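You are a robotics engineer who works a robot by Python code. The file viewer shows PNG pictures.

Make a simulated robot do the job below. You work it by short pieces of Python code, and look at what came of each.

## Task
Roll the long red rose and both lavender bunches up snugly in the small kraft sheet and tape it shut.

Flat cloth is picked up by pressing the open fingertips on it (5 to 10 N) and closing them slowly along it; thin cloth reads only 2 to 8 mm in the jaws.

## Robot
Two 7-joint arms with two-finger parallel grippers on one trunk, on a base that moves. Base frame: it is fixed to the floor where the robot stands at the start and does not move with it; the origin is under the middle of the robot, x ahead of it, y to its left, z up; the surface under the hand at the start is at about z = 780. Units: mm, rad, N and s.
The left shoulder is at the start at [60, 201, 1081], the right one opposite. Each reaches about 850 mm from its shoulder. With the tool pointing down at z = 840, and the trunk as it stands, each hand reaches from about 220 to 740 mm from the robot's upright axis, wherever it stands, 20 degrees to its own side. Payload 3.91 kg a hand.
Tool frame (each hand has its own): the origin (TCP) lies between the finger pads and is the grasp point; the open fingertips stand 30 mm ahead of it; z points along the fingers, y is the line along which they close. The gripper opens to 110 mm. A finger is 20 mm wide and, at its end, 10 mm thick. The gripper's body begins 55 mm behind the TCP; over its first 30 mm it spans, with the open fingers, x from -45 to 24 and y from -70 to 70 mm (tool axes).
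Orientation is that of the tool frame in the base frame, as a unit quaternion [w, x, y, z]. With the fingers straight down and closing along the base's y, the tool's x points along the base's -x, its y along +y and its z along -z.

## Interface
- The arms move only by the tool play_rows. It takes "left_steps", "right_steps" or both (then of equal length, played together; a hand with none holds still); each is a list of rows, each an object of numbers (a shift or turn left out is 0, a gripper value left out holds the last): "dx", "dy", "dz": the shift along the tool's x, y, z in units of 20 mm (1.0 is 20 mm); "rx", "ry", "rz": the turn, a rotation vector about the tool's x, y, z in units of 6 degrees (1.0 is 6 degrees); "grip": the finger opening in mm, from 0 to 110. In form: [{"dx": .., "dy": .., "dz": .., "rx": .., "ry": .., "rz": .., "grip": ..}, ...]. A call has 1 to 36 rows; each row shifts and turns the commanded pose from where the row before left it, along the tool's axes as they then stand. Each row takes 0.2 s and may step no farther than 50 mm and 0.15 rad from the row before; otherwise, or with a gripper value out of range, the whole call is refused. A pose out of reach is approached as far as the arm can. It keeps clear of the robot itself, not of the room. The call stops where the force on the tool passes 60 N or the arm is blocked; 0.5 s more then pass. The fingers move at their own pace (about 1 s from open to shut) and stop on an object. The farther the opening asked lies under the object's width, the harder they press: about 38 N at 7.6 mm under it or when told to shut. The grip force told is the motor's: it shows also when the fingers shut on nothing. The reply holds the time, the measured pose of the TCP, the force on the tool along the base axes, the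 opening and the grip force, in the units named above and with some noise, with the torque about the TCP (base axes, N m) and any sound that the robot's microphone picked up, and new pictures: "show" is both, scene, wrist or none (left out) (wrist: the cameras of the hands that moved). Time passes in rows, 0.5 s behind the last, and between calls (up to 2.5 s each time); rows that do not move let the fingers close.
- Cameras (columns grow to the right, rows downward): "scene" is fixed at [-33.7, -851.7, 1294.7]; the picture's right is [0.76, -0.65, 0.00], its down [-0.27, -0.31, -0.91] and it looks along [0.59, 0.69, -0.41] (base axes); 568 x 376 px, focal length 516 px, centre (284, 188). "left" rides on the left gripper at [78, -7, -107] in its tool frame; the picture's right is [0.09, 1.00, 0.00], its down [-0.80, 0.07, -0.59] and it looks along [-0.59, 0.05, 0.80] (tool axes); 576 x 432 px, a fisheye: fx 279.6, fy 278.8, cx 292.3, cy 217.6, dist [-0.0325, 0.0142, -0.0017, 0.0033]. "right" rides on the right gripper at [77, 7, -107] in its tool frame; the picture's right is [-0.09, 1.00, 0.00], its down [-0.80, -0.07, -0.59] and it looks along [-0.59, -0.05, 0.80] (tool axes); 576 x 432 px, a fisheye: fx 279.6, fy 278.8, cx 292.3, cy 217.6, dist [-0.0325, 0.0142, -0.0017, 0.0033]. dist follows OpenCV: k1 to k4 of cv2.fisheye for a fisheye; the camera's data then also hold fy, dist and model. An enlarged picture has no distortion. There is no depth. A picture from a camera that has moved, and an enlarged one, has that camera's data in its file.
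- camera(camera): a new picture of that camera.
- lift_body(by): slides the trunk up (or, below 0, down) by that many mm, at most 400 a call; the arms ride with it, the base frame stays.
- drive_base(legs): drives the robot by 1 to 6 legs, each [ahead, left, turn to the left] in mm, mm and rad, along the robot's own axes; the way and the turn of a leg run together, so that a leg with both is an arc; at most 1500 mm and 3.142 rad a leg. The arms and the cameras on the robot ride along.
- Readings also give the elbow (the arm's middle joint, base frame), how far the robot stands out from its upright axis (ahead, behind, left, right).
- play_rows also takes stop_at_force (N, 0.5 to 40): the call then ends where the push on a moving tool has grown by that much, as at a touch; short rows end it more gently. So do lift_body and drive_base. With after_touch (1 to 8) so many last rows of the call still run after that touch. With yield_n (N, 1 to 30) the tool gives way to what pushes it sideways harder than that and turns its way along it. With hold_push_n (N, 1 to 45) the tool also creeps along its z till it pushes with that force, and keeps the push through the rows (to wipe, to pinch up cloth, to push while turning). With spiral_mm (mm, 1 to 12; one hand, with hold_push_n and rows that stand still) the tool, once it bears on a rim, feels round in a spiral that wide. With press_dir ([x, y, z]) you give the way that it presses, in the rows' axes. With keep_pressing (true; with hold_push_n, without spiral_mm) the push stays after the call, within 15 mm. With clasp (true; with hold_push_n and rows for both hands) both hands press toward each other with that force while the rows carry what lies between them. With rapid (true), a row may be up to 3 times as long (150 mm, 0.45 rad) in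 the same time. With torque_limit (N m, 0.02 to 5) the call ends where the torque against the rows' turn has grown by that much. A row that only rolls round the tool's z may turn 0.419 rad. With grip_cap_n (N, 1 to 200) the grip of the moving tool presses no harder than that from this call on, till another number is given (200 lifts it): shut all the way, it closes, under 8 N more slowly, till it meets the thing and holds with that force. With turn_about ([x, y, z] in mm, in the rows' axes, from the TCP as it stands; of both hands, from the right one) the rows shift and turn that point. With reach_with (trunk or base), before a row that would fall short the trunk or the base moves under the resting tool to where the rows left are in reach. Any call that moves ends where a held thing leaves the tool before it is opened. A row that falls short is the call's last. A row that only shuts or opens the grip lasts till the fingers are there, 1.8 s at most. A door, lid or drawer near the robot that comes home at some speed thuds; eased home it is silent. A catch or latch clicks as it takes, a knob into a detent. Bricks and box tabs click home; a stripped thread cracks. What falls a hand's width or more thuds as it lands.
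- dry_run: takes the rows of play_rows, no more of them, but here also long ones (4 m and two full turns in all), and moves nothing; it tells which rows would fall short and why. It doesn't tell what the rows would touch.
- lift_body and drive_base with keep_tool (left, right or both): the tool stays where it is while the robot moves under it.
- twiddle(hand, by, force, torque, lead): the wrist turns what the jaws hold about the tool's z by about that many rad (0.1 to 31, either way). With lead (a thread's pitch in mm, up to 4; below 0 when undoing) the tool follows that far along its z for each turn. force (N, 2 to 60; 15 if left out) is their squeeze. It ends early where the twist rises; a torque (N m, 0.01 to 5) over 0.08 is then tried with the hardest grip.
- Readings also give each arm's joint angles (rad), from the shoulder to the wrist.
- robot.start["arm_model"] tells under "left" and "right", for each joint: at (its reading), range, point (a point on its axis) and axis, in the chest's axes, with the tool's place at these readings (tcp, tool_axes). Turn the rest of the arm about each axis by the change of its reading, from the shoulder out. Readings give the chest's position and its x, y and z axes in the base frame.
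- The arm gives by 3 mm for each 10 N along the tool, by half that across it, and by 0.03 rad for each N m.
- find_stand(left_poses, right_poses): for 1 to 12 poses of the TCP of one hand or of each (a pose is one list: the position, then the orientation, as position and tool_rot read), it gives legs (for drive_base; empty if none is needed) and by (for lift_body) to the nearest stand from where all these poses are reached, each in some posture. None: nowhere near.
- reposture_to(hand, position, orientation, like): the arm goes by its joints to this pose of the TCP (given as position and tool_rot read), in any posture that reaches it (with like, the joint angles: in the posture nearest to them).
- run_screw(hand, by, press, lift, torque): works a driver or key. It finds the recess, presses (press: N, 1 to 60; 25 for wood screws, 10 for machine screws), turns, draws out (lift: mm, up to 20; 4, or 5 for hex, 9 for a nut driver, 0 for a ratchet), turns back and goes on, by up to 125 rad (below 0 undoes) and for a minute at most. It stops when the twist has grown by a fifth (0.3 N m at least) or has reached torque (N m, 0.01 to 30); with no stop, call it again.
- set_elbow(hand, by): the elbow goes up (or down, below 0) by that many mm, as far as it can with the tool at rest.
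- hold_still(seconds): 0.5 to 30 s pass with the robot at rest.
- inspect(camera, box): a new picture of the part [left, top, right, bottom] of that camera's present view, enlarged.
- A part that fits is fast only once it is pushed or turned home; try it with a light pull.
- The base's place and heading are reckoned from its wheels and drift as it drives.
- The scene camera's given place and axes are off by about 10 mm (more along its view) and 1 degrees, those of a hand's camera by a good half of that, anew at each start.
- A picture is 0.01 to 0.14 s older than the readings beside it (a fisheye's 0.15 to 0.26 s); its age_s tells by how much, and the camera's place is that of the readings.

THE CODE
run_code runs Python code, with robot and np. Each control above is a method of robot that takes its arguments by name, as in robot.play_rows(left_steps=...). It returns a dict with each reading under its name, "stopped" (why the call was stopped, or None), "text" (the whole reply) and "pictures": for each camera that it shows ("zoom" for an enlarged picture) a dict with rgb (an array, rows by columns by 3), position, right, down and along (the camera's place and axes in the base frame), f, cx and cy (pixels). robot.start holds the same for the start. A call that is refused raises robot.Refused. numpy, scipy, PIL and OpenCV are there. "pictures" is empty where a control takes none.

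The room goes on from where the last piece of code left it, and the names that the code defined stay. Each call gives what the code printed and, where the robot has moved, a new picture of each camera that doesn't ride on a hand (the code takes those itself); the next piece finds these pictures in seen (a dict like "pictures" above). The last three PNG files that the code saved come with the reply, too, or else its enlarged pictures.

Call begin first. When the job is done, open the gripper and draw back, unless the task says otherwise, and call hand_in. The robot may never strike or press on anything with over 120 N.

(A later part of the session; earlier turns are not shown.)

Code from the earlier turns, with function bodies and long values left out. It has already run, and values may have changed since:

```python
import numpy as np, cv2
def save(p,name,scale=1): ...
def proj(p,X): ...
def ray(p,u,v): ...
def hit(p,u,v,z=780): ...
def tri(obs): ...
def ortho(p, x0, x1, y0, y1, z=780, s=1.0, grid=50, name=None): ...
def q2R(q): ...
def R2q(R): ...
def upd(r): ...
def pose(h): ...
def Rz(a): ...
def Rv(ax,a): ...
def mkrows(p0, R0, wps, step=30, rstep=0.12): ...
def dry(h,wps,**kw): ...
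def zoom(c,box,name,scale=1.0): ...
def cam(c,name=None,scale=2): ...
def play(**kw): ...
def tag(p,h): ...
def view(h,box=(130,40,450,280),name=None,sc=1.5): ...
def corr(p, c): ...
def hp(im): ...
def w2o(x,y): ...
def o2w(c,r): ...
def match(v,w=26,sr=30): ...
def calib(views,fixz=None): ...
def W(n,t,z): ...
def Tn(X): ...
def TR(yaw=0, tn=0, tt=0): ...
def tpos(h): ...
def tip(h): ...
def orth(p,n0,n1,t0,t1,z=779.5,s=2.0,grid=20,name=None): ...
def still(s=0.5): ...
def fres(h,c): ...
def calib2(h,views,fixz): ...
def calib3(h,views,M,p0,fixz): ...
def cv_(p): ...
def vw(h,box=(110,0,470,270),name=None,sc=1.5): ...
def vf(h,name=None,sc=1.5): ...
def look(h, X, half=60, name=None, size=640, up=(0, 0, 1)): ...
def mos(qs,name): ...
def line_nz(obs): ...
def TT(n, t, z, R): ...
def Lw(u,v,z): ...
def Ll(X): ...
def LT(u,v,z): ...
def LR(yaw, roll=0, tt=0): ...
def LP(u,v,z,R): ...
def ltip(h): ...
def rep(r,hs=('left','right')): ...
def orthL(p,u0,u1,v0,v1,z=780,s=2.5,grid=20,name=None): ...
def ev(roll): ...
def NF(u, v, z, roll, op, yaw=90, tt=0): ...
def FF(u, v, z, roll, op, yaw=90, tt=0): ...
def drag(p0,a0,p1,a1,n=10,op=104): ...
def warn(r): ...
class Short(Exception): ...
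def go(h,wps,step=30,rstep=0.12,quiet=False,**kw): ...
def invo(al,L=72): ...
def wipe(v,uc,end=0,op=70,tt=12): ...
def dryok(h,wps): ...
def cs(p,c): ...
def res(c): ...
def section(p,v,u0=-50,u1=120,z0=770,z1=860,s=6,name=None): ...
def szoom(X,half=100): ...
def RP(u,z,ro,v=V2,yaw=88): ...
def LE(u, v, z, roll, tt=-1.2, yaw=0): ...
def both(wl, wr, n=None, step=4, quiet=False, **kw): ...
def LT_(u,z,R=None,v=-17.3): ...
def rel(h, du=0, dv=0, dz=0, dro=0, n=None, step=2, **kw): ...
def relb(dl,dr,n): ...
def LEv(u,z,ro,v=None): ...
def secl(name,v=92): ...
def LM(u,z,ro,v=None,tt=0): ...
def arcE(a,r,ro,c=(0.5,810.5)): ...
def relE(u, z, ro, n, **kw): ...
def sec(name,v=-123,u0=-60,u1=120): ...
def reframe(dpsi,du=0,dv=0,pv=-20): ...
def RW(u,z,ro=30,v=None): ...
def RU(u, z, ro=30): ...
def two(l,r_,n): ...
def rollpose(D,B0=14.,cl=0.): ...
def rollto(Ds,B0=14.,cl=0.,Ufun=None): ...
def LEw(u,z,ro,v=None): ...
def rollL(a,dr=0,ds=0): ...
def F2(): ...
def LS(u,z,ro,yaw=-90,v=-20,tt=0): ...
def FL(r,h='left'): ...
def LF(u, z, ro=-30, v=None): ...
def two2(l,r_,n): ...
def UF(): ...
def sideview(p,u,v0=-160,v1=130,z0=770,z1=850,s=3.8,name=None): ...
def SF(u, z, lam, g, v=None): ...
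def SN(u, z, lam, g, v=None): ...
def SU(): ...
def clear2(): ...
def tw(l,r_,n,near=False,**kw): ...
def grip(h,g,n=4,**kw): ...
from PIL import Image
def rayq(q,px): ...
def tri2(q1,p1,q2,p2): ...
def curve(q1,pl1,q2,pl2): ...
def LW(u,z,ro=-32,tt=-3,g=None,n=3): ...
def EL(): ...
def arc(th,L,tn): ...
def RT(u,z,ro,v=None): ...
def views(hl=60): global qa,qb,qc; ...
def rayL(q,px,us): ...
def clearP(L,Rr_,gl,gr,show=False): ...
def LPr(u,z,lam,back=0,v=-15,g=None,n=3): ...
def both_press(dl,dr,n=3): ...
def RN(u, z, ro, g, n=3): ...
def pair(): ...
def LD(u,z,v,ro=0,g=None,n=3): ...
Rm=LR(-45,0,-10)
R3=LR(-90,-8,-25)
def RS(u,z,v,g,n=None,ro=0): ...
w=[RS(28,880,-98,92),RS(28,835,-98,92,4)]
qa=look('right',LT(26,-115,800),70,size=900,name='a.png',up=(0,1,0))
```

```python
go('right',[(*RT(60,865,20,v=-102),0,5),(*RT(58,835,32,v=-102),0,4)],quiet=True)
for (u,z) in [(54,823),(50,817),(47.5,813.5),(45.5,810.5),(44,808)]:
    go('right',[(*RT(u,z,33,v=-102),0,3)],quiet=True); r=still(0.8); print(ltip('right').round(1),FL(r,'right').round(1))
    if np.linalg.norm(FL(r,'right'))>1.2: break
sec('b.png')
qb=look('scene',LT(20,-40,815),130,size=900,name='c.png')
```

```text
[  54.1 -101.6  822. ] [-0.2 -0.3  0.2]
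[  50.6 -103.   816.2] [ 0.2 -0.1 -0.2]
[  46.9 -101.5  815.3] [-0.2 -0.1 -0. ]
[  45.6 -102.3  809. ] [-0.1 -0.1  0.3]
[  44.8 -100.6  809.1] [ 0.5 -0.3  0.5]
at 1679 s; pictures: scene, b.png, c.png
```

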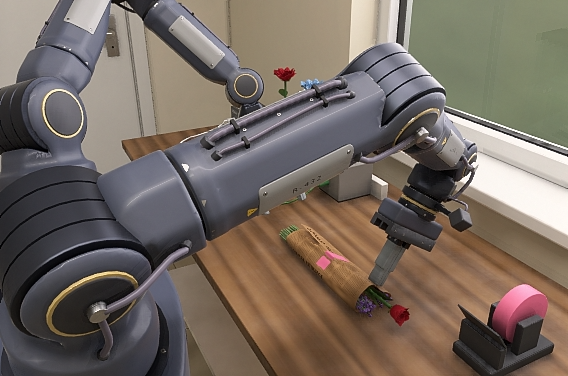

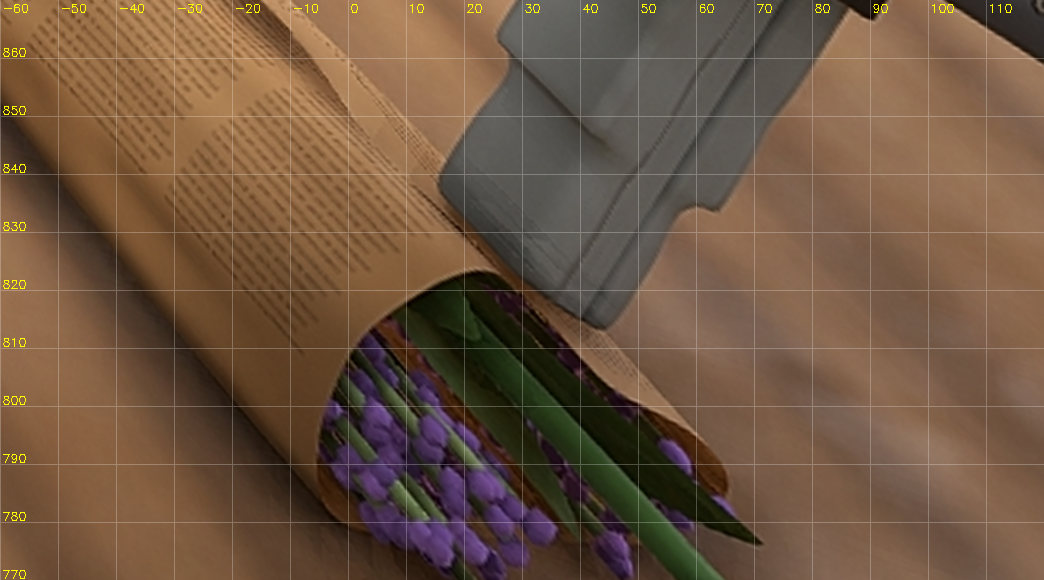

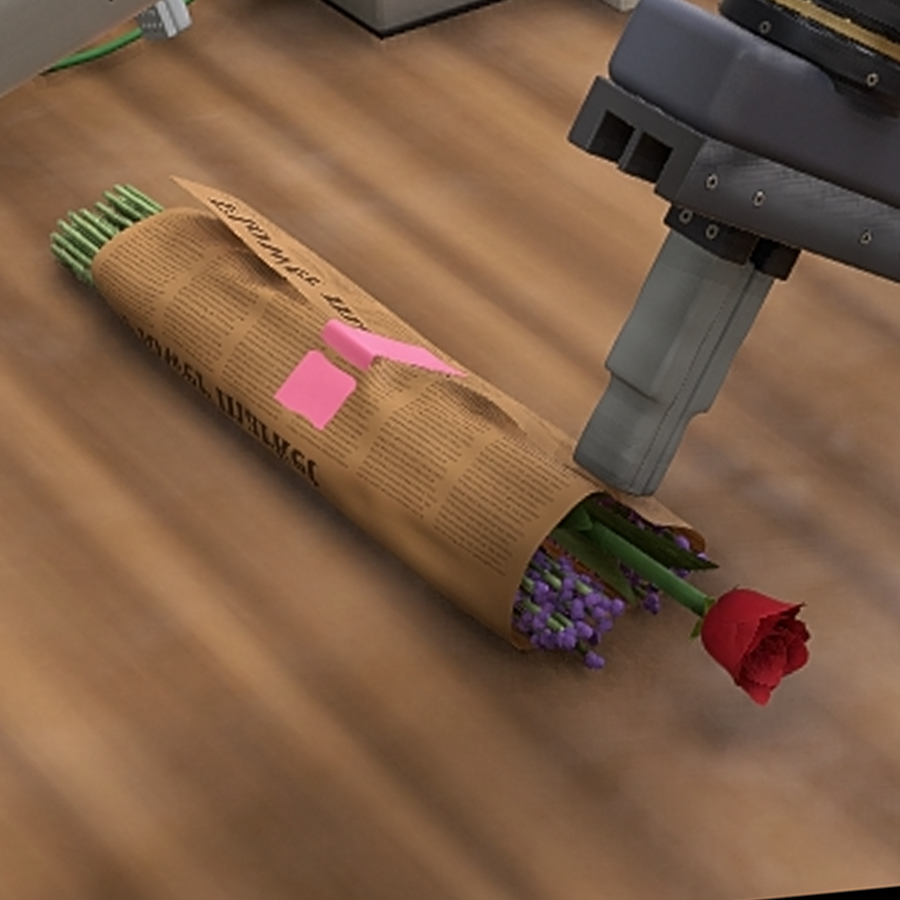

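```python
go('right',[(*RT(44,806,31,v=-101),0,3)],quiet=True); r=still(1.5); print(ltip('right').round(1),FL(r,'right').round(1))
go('right',[(*RT(48,815,32,v=-101),0,4),(*RT(56,830,32,v=-101),0,4),(*RT(60,865,20,v=-102),0,3)],quiet=True); r=F2()
secl('a.png',96); sec('b.png')
qb=look('scene',LT(20,-20,815),150,size=900,name='c.png')
```

```text
[  43.8 -101.8  807.6] [0.9 0.8 4.3]
t=1684.2 stop=None
 left ltip=[  7.  132.2 852.7] F=[ 0.1 -0.   0. ] op=69.9 gf=0.1
 right ltip=[  59.1 -101.   863.2] F=[0.2 0.4 0. ] op=0.0 gf=29.7
at 1684 s; pictures: scene, a.png, b.png, c.png
```

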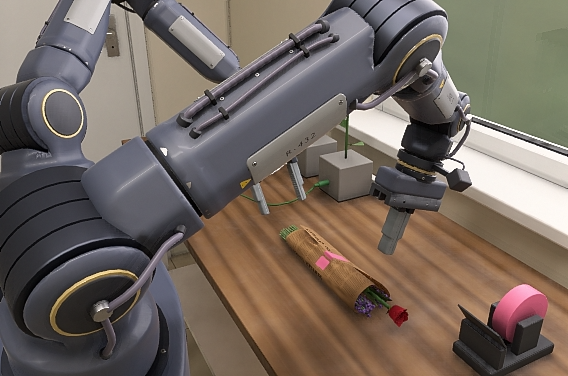

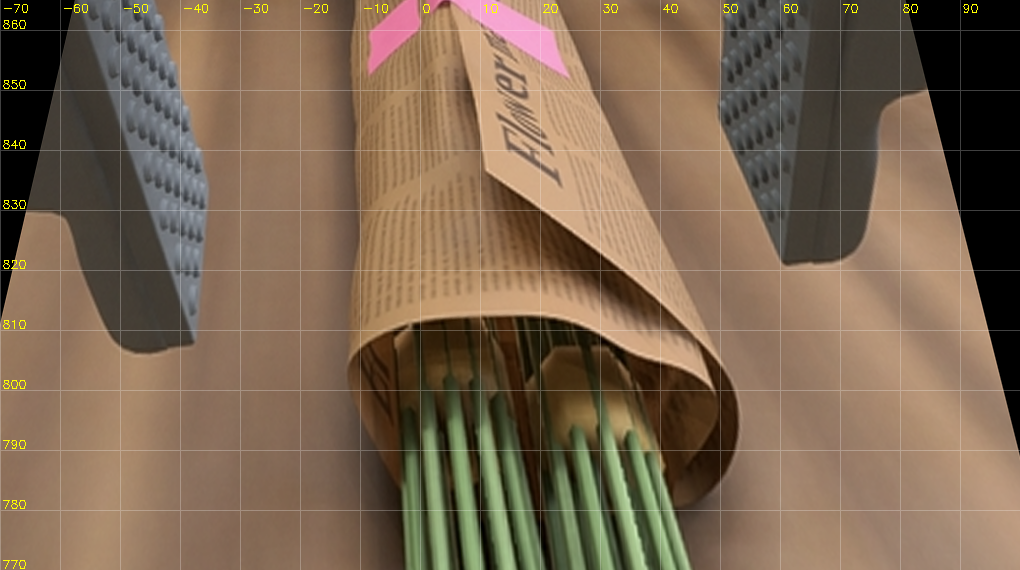

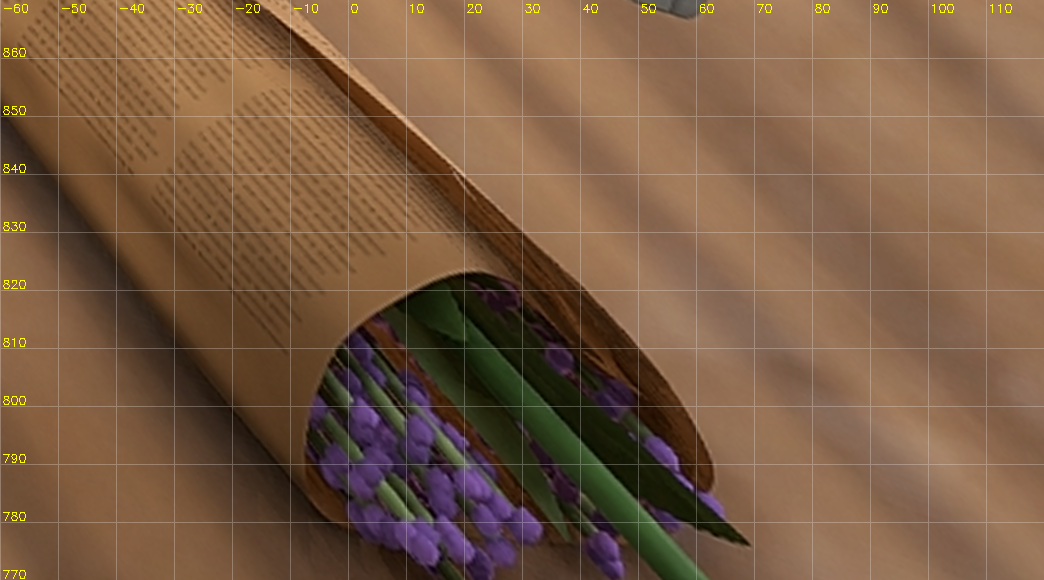

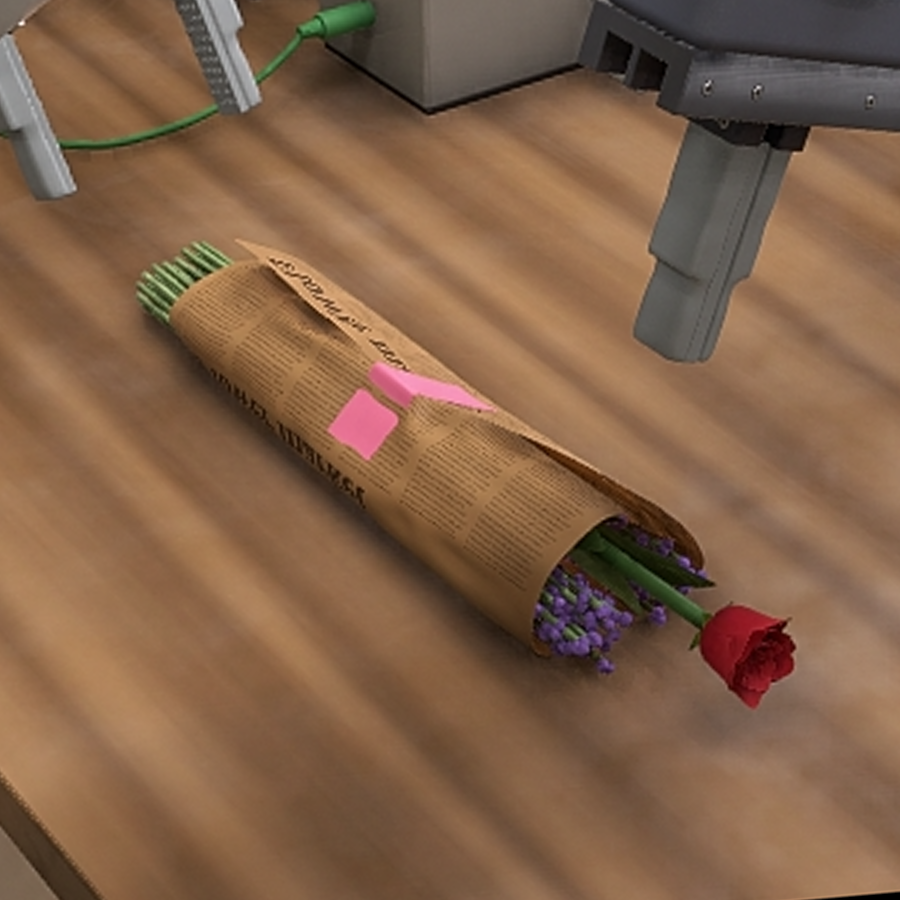

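```python
go('right',[RS(24,880,-50,32),RS(24,850,-15,32,4)],quiet=True); r=F2()
qa=look('right',LT(24,-15,812),55,size=900,name='a.png',up=(0,1,0))
qc=look('left',LT(24,-15,812),55,size=900,name='b.png')
```

```text
t=1686.8 stop=None
 left ltip=[  7.  132.4 852.8] F=[0.2 0.2 0.2] op=69.9 gf=0.1
 right ltip=[ 23.8 -15.7 849.2] F=[-0.3 -0.2  0. ] op=31.8 gf=0.1
at 1687 s; pictures: scene, a.png, b.png
```

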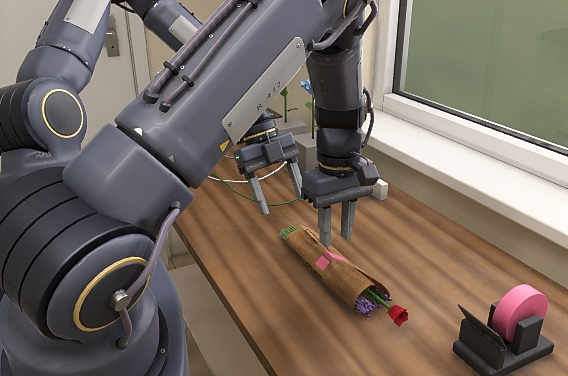

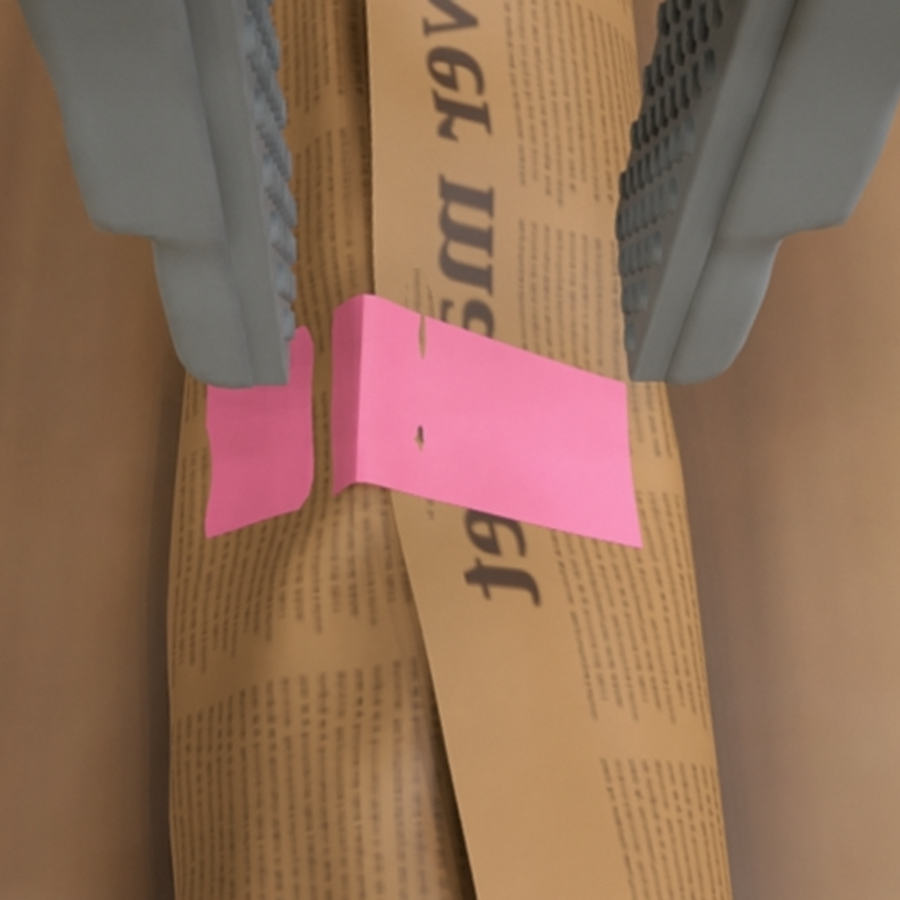

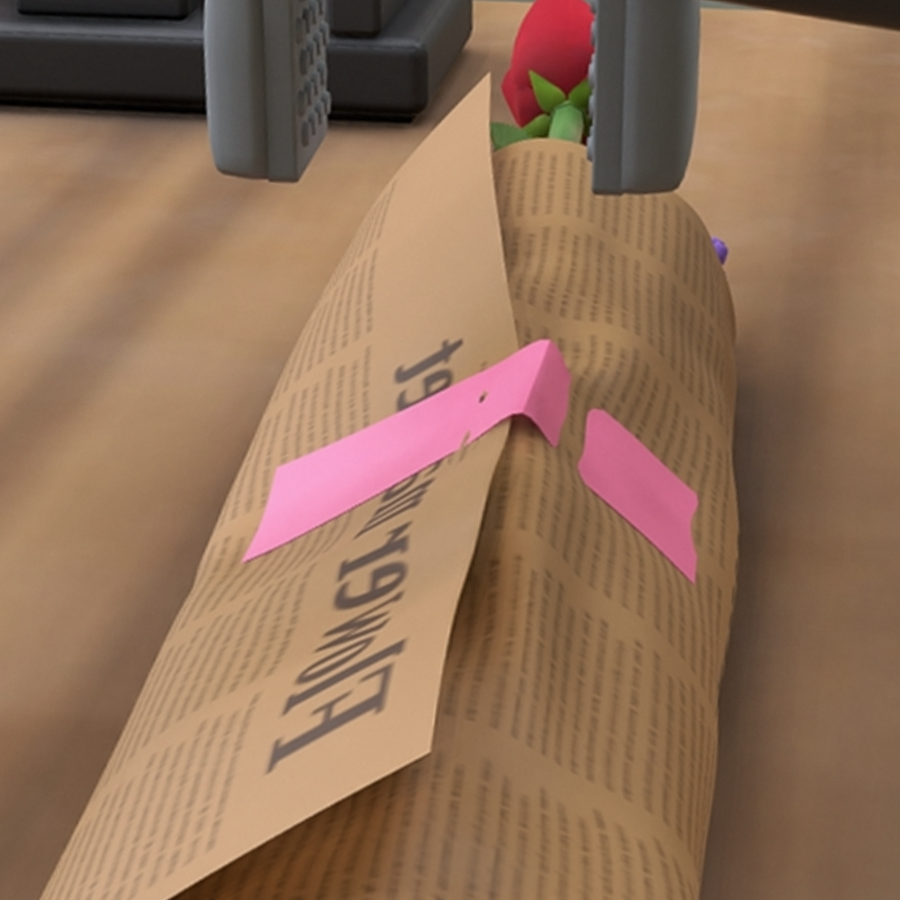

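```python
for nm,p1,p2 in [('near end -v',(207,537),(697,494)),('far end -v',(641,547),(278,465)),('far end +v',(626,381),(243,563)),('ridge -v',(358,482),(548,339)),('ridge +v',(365,294),(518,414)),('near mid -v',(305,503),(598,409))]:
    X,e=tri2(qa,p1,qc,p2); print(nm,Ll(X).round(1),round(e,1))
```

```text
near end -v [ -6.1 -23.  804.1] 0.2
far end -v [ 47.8 -25.1 804. ] 0.4
far end +v [ 47.6  -1.  802. ] 1.0
ridge -v [ 13.  -24.  823.5] 0.0
ridge +v [ 14.    0.2 823.7] 0.2
near mid -v [  6.6 -23.  814.9] 0.1
at 1687 s; pictures: none, as the robot has not moved
```

```python
go('right',[RS(20.5,830,-12,38,4),RS(20.5,814,-12,38,4)],quiet=True)
for z in (810,807.5,805.5,804.3,803.2):
    go('right',[RS(20.5,z,-12,38,3)],quiet=True); r=still(0.8); print(ltip('right').round(1),FL(r,'right').round(1))
    if np.linalg.norm(FL(r,'right'))>4.5: break
qc=look('left',LT(24,-15,812),55,size=900,name='b.png')
qb=look('scene',LT(20,-20,815),150,size=900,name='c.png')
```

```text
[ 20.6 -12.1 810.9] [-0.2  0.1  0. ]
[ 20.2  -9.6 808.3] [-0.3 -0.2  0.8]
[ 20.  -12.1 805.6] [0.5 0.7 1.6]
[ 21.7 -14.1 805. ] [-0.4  0.6  3.6]
[ 21.5 -12.5 803.8] [ 0.3 -2.   7.1]
at 1697 s; pictures: scene, b.png, c.png
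```

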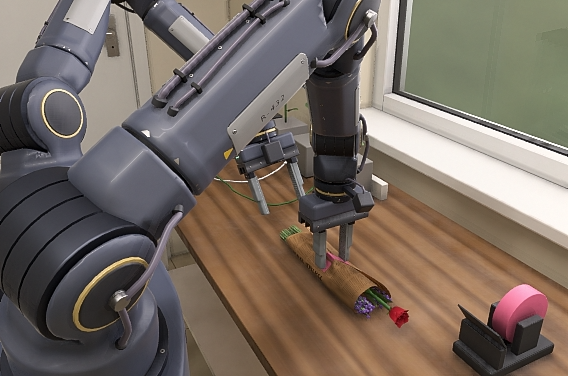

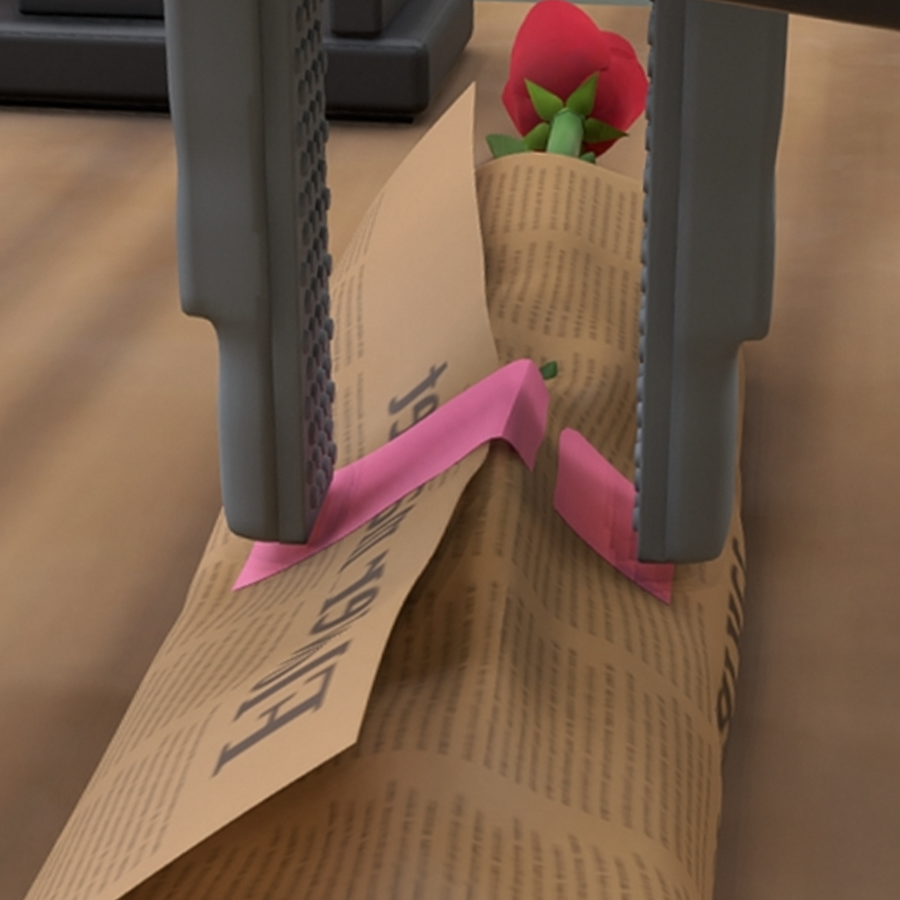

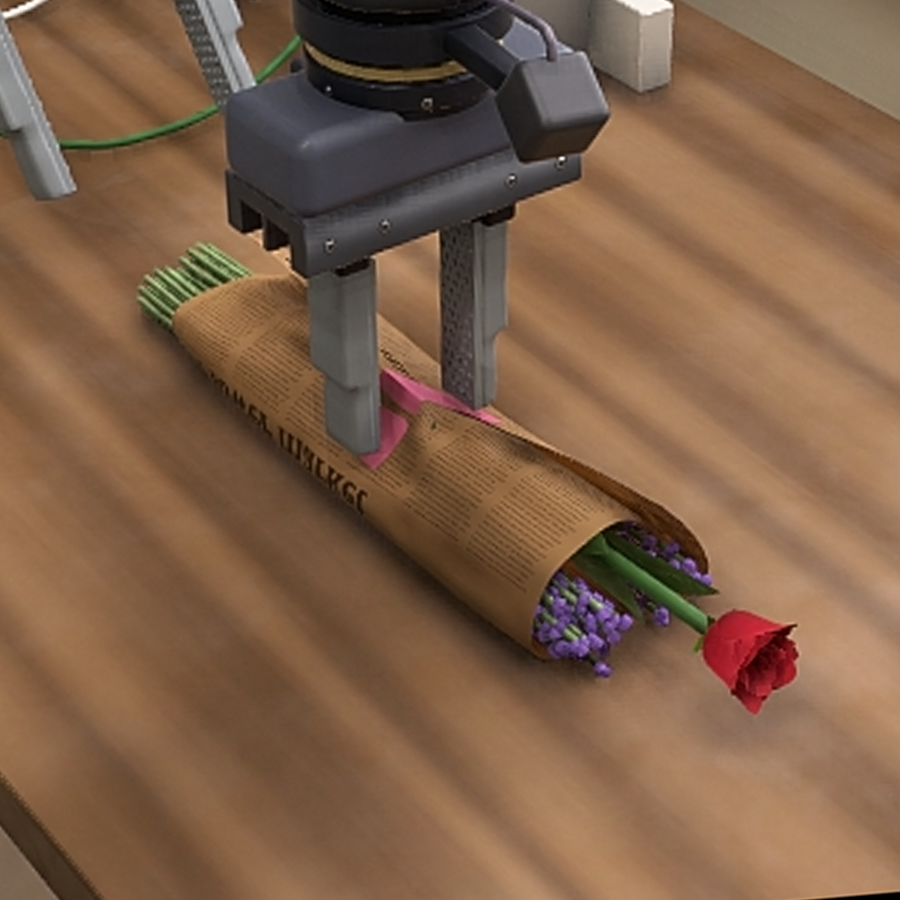

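```python
go('right',[RS(20.5,812,-12,38,4),RS(20.5,835,-12,40,4),RS(30,890,-110,60,5)],quiet=True); r=F2()
sec('b.png')
w=[(LP(10,110,885,Rm),Rm,30),LD(34,860,66,5,28,None)[:3],LD(34,840,66,5,28,4)]
go('left',w,quiet=True)
for (u,z) in [(33,828),(30,818),(28,812),(27,808.5),(27,806.5)]:
    go('left',[LD(u,z,66,5,n=4)],quiet=True); r=still(0.6); print(ltip('left').round(1),FL(r).round(1))
    if np.linalg.norm(FL(r))>1.8: break
qb=look('scene',LT(20,-20,815),150,size=900,name='c.png')
```

```text
t=1700.9 stop=None
 left ltip=[  7.  132.2 852.8] F=[0.3 0.2 0.4] op=69.9 gf=0.1
 right ltip=[  29.7 -109.8  888.9] F=[-0.2 -0.1 -0.5] op=59.6 gf=0.0
[ 32.8  64.2 827.6] [0.  0.  0.1]
[ 28.1  67.5 817.3] [ 0.2  0.3 -0.5]
[ 29.4  64.9 812. ] [-0.1  0.1  0.3]
[ 27.3  66.6 809.5] [ 0.7 -0.4  1.4]
[ 26.2  66.1 805.8] [0.6 0.2 1.1]
at 1713 s; pictures: scene, b.png, c.png
```

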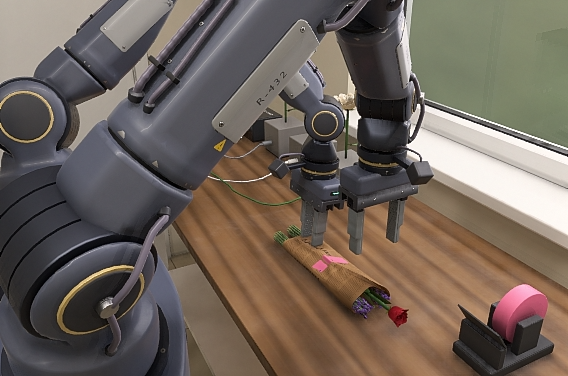

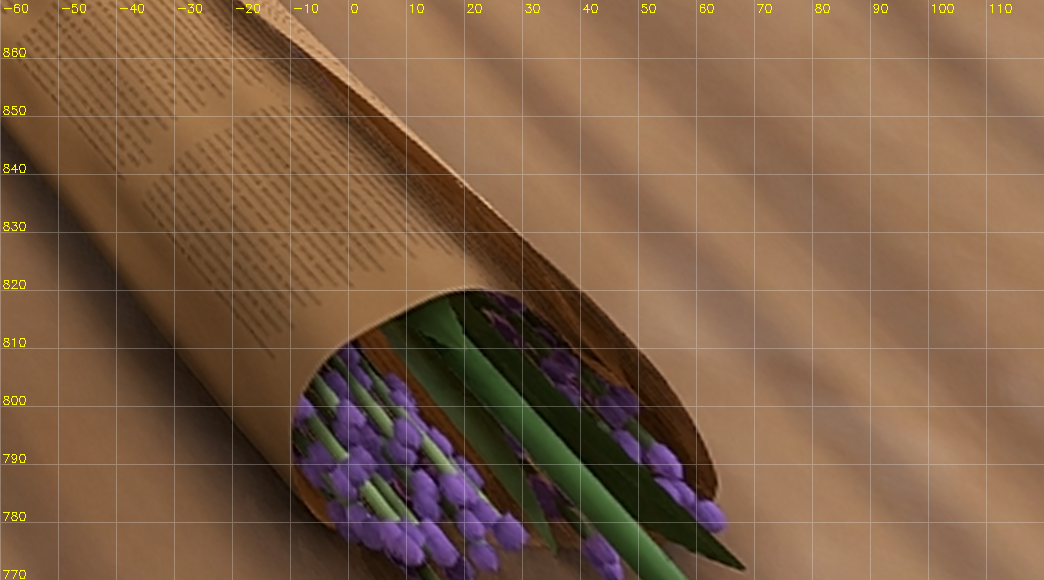

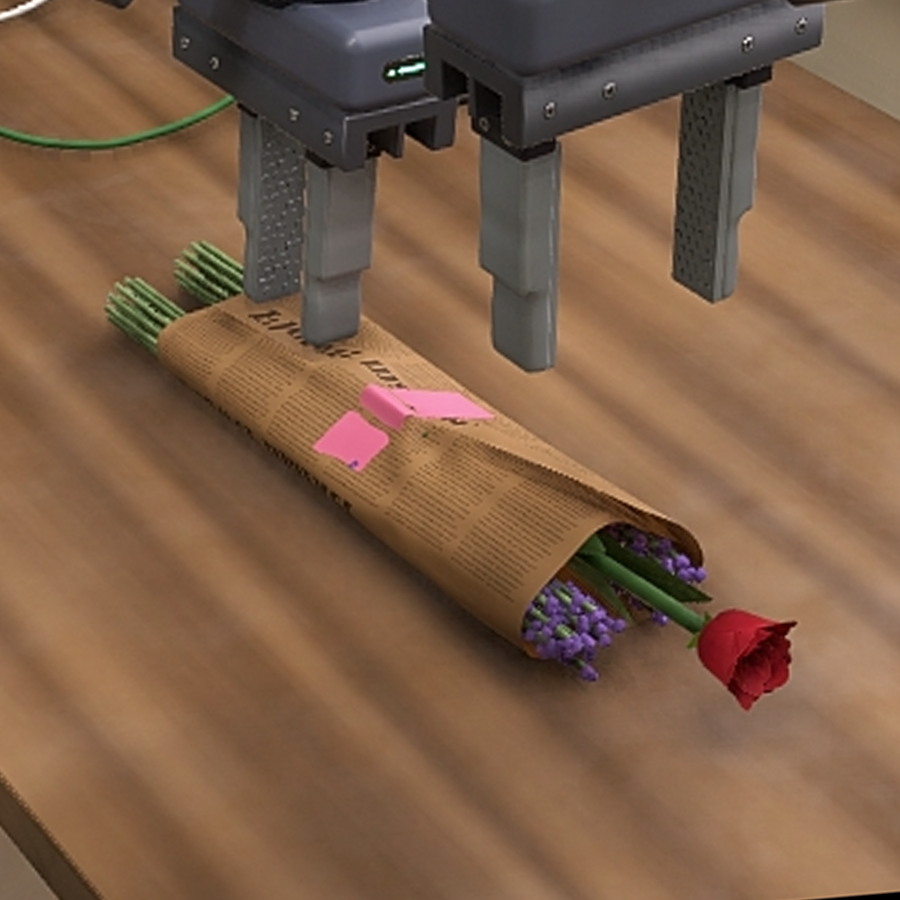

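```python
go('left',[LD(29,815,66,5,n=4),LD(36,835,66,5,n=4),LD(36,865,66,5,n=2)],quiet=True)
go('left',[(LP(10,110,885,Rm),Rm,70),(LP(5,132,852,R3),R3,70)],quiet=True); r=F2()
secl('a.png',96); sec('b.png')
qb=look('scene',LT(20,-20,815),150,size=900,name='c.png')
```

```text
t=1722.2 stop=None
 left ltip=[  4.1 131.4 852.3] F=[ 0.1 -0.1 -0.1] op=70.6 gf=0.1
 right ltip=[  29.7 -109.7  888.9] F=[-0.1 -0.4 -0.1] op=59.6 gf=0.0
at 1722 s; pictures: scene, a.png, b.png, c.png
```

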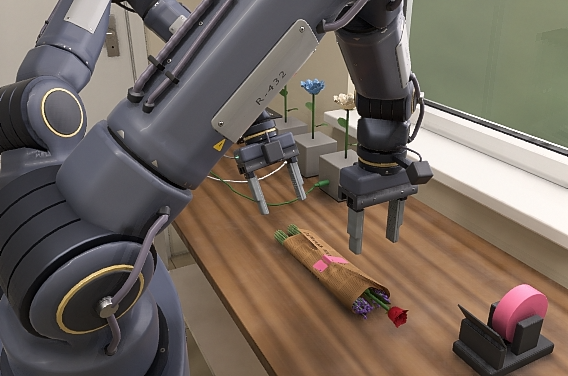

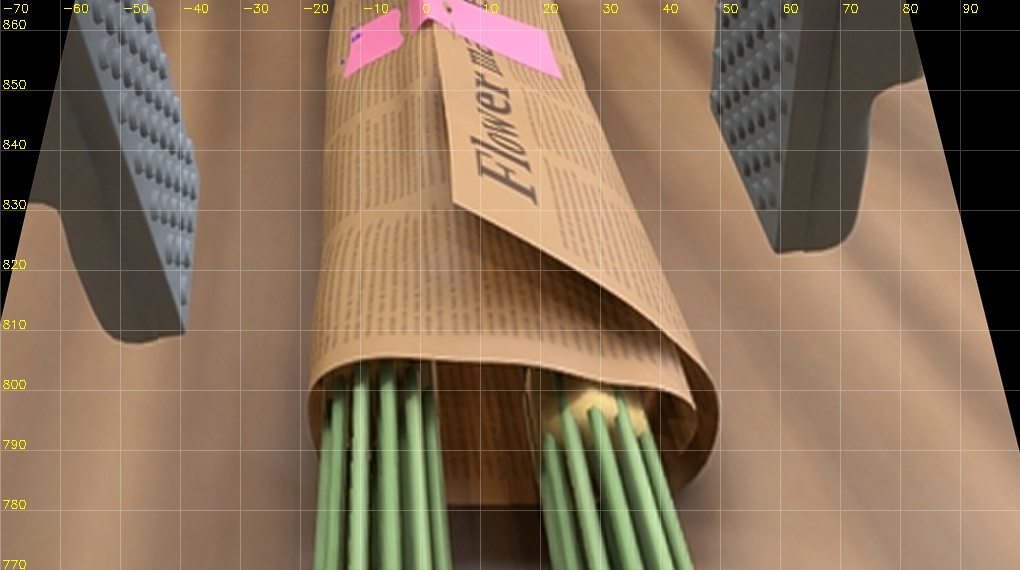

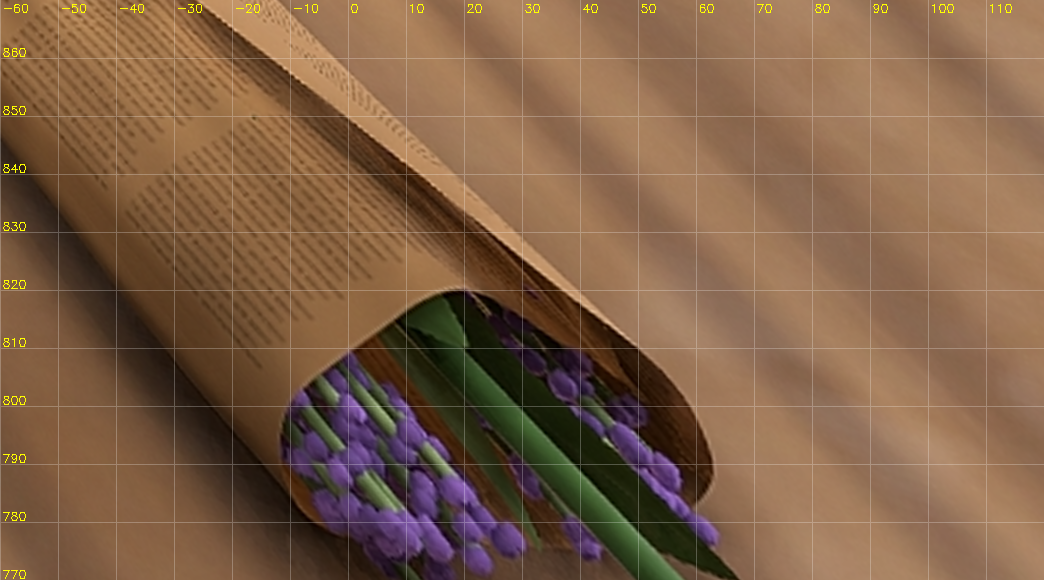

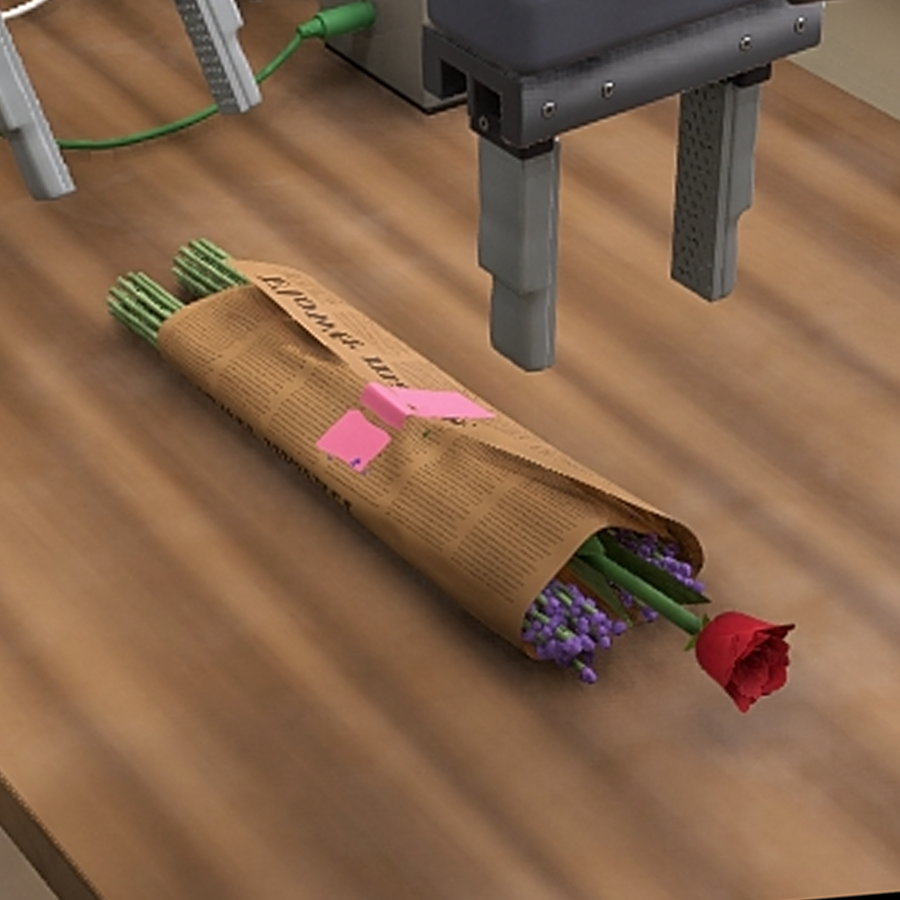

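```python
Rr=LR(90,0,0)
go('right',[(LP(20,-60,900,Rr),Rr,110)],quiet=True,grip_cap_n=200); r=still(0.5)
qa0=look('right',LT(22,-25,805),175,size=1000,name='a.png',up=(0,1,0))
s0=look('scene',LT(20,-20,815),150,size=900)
Rl=LR(-60,-5,-5); Rr=LR(70,0,0)
wl=[(LP(-10,140,930,R3),R3,110),(LP(-60,150,1000,Rl),Rl,110)]
wr=[(LP(0,-110,960,Rr),Rr,110),(LP(-60,-200,1010,Rr),Rr,110)]
print(dryok('left',wl),dryok('right',wr))
go('left',wl,quiet=True,grip_cap_n=200); go('right',wr,quiet=True)
r=still(15); rep(r)
s1=look('scene',LT(20,-20,815),150,size=900,name='b.png')
sec('c.png')
```

```text
True True
t=1743.4 stop=None
 left ltip=[-60.  147.  999.8] F=[0.1 0.1 0. ] op=109.8 gf=0.2
 right ltip=[ -60.2 -200.  1009.3] F=[ 0.   0.  -0.1] op=110.2 gf=0.1
at 1743 s; pictures: scene, a.png, b.png, c.png
```

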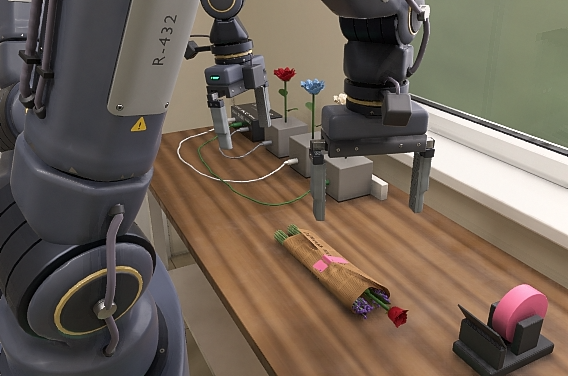

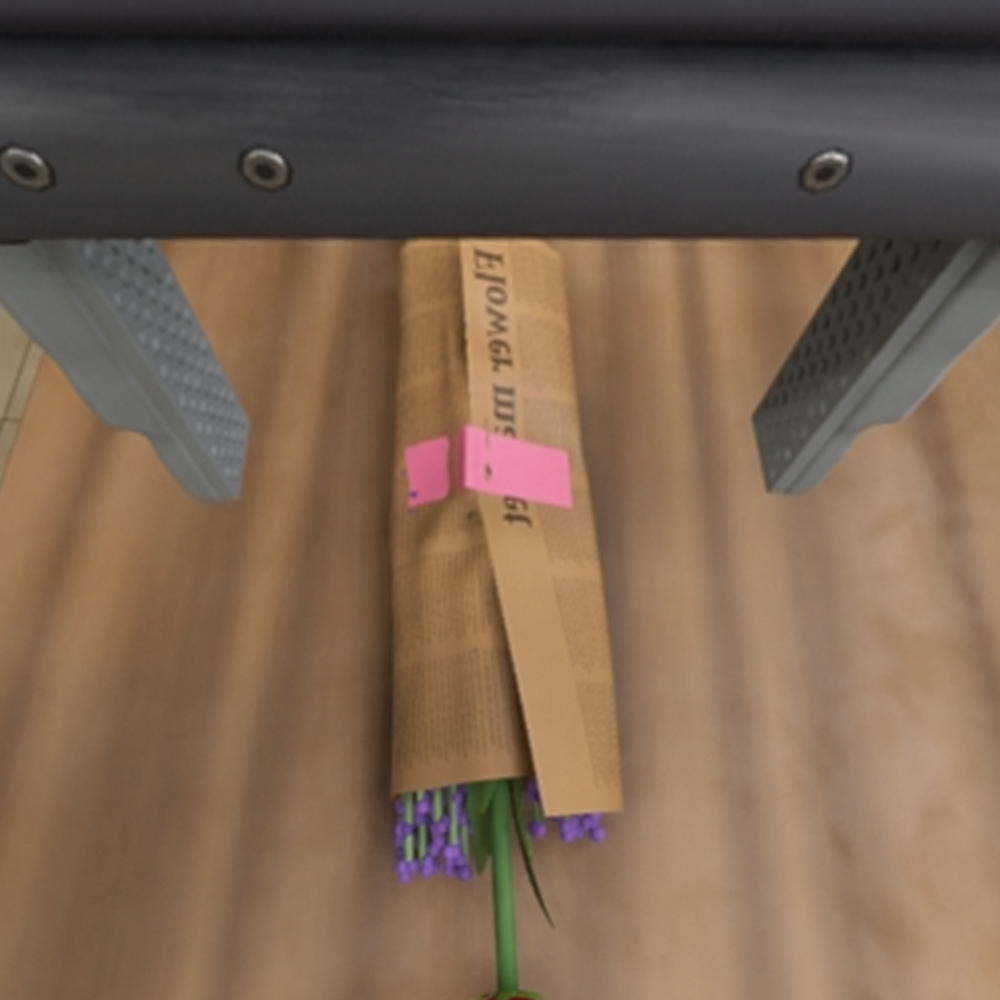

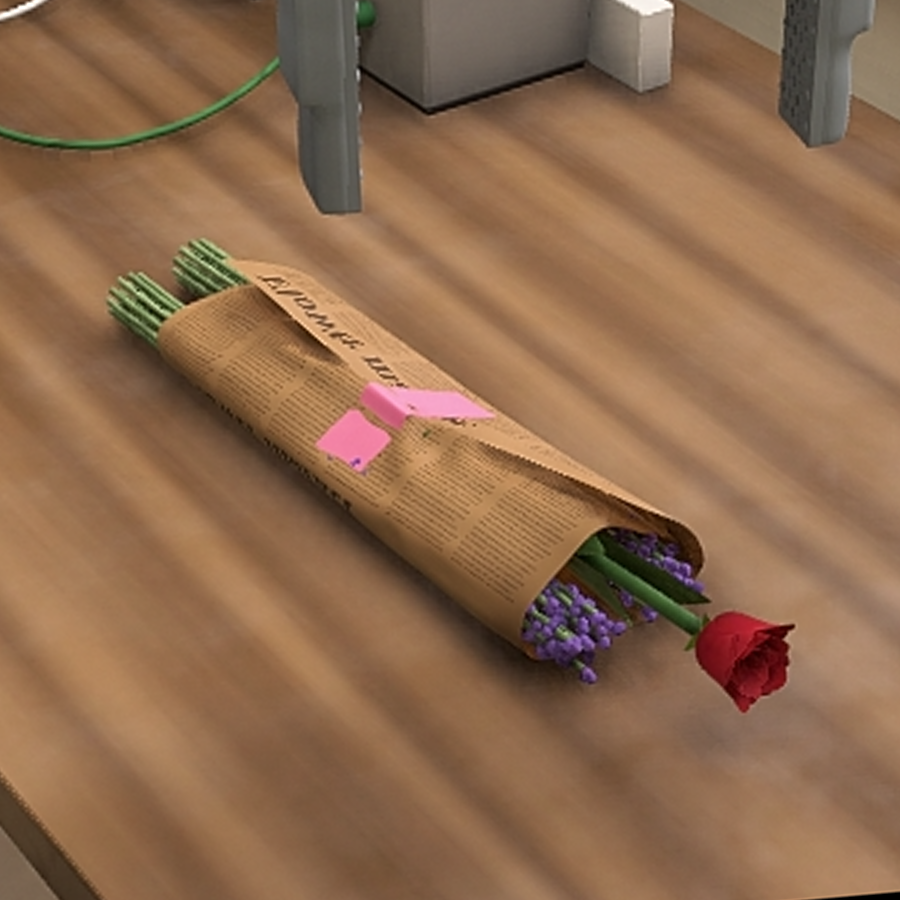

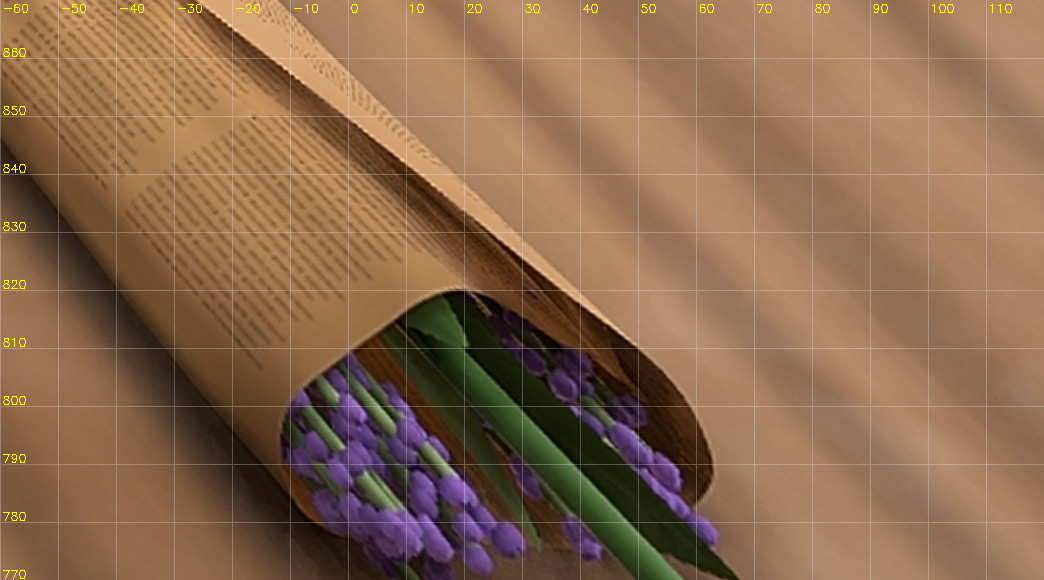

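```python
s_=robot.start['pictures']['scene']['rgb']; n_=robot.camera(camera='scene')['pictures']['scene']['rgb']
im=np.vstack([s_,n_]); Image.fromarray(cv2.resize(im,None,fx=1.7,fy=1.7,interpolation=cv2.INTER_CUBIC)).save('a.png')
# dispenser shift by template match
T=cv2.cvtColor(s_[280:372,490:556],cv2.COLOR_RGB2GRAY); I=cv2.cvtColor(n_[260:376,460:568],cv2.COLOR_RGB2GRAY)
m=cv2.matchTemplate(I,T,cv2.TM_CCOEFF_NORMED); y,x=np.unravel_index(m.argmax(),m.shape); print('px shift',x+460-490,y+260-280,m.max())
```

```text
px shift -1 0 0.9629058
at 1743 s; pictures: a.png
```

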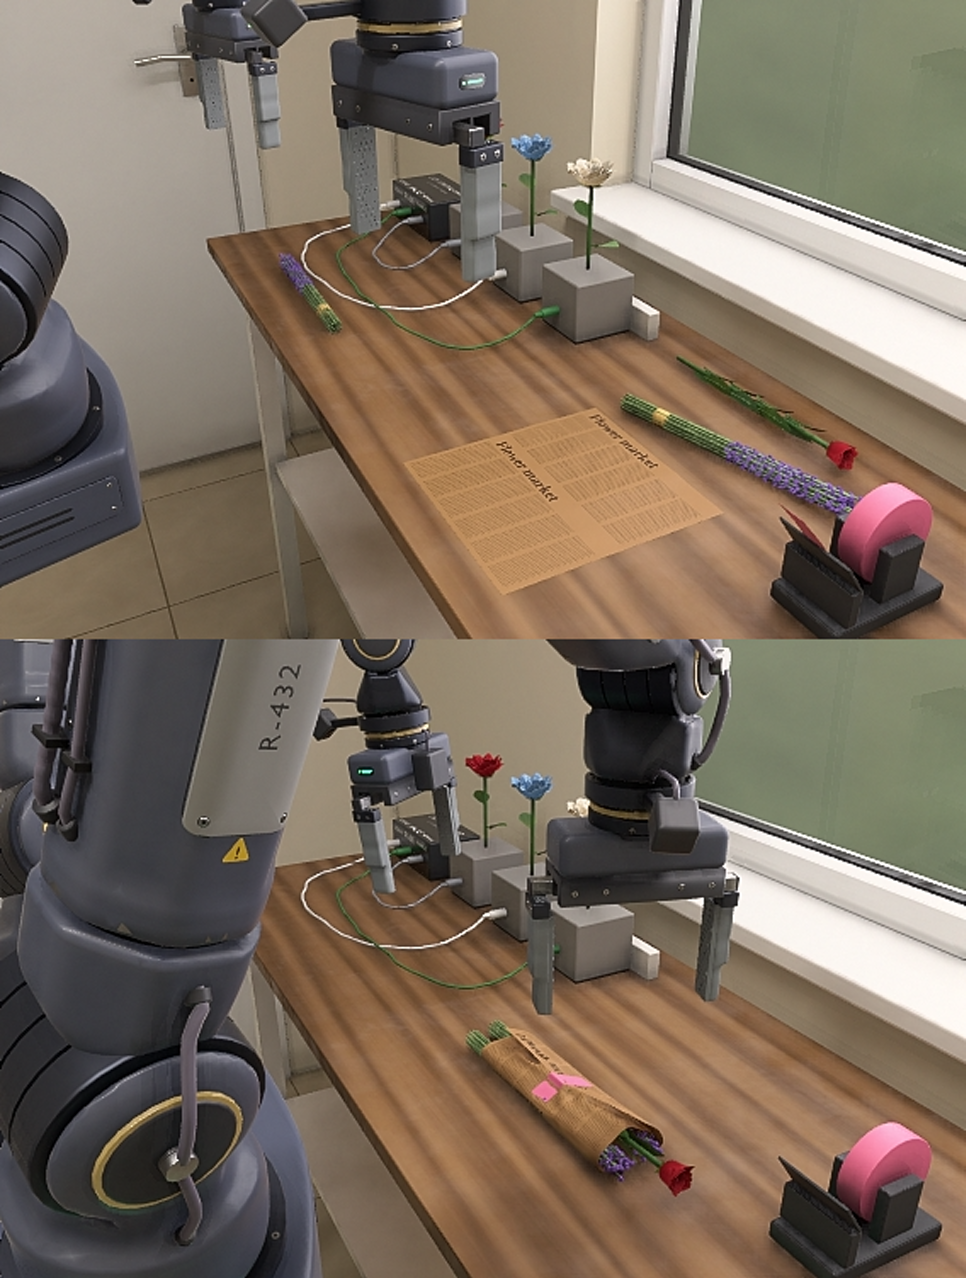

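Request:
hand_in()

```text
Handed in.
```

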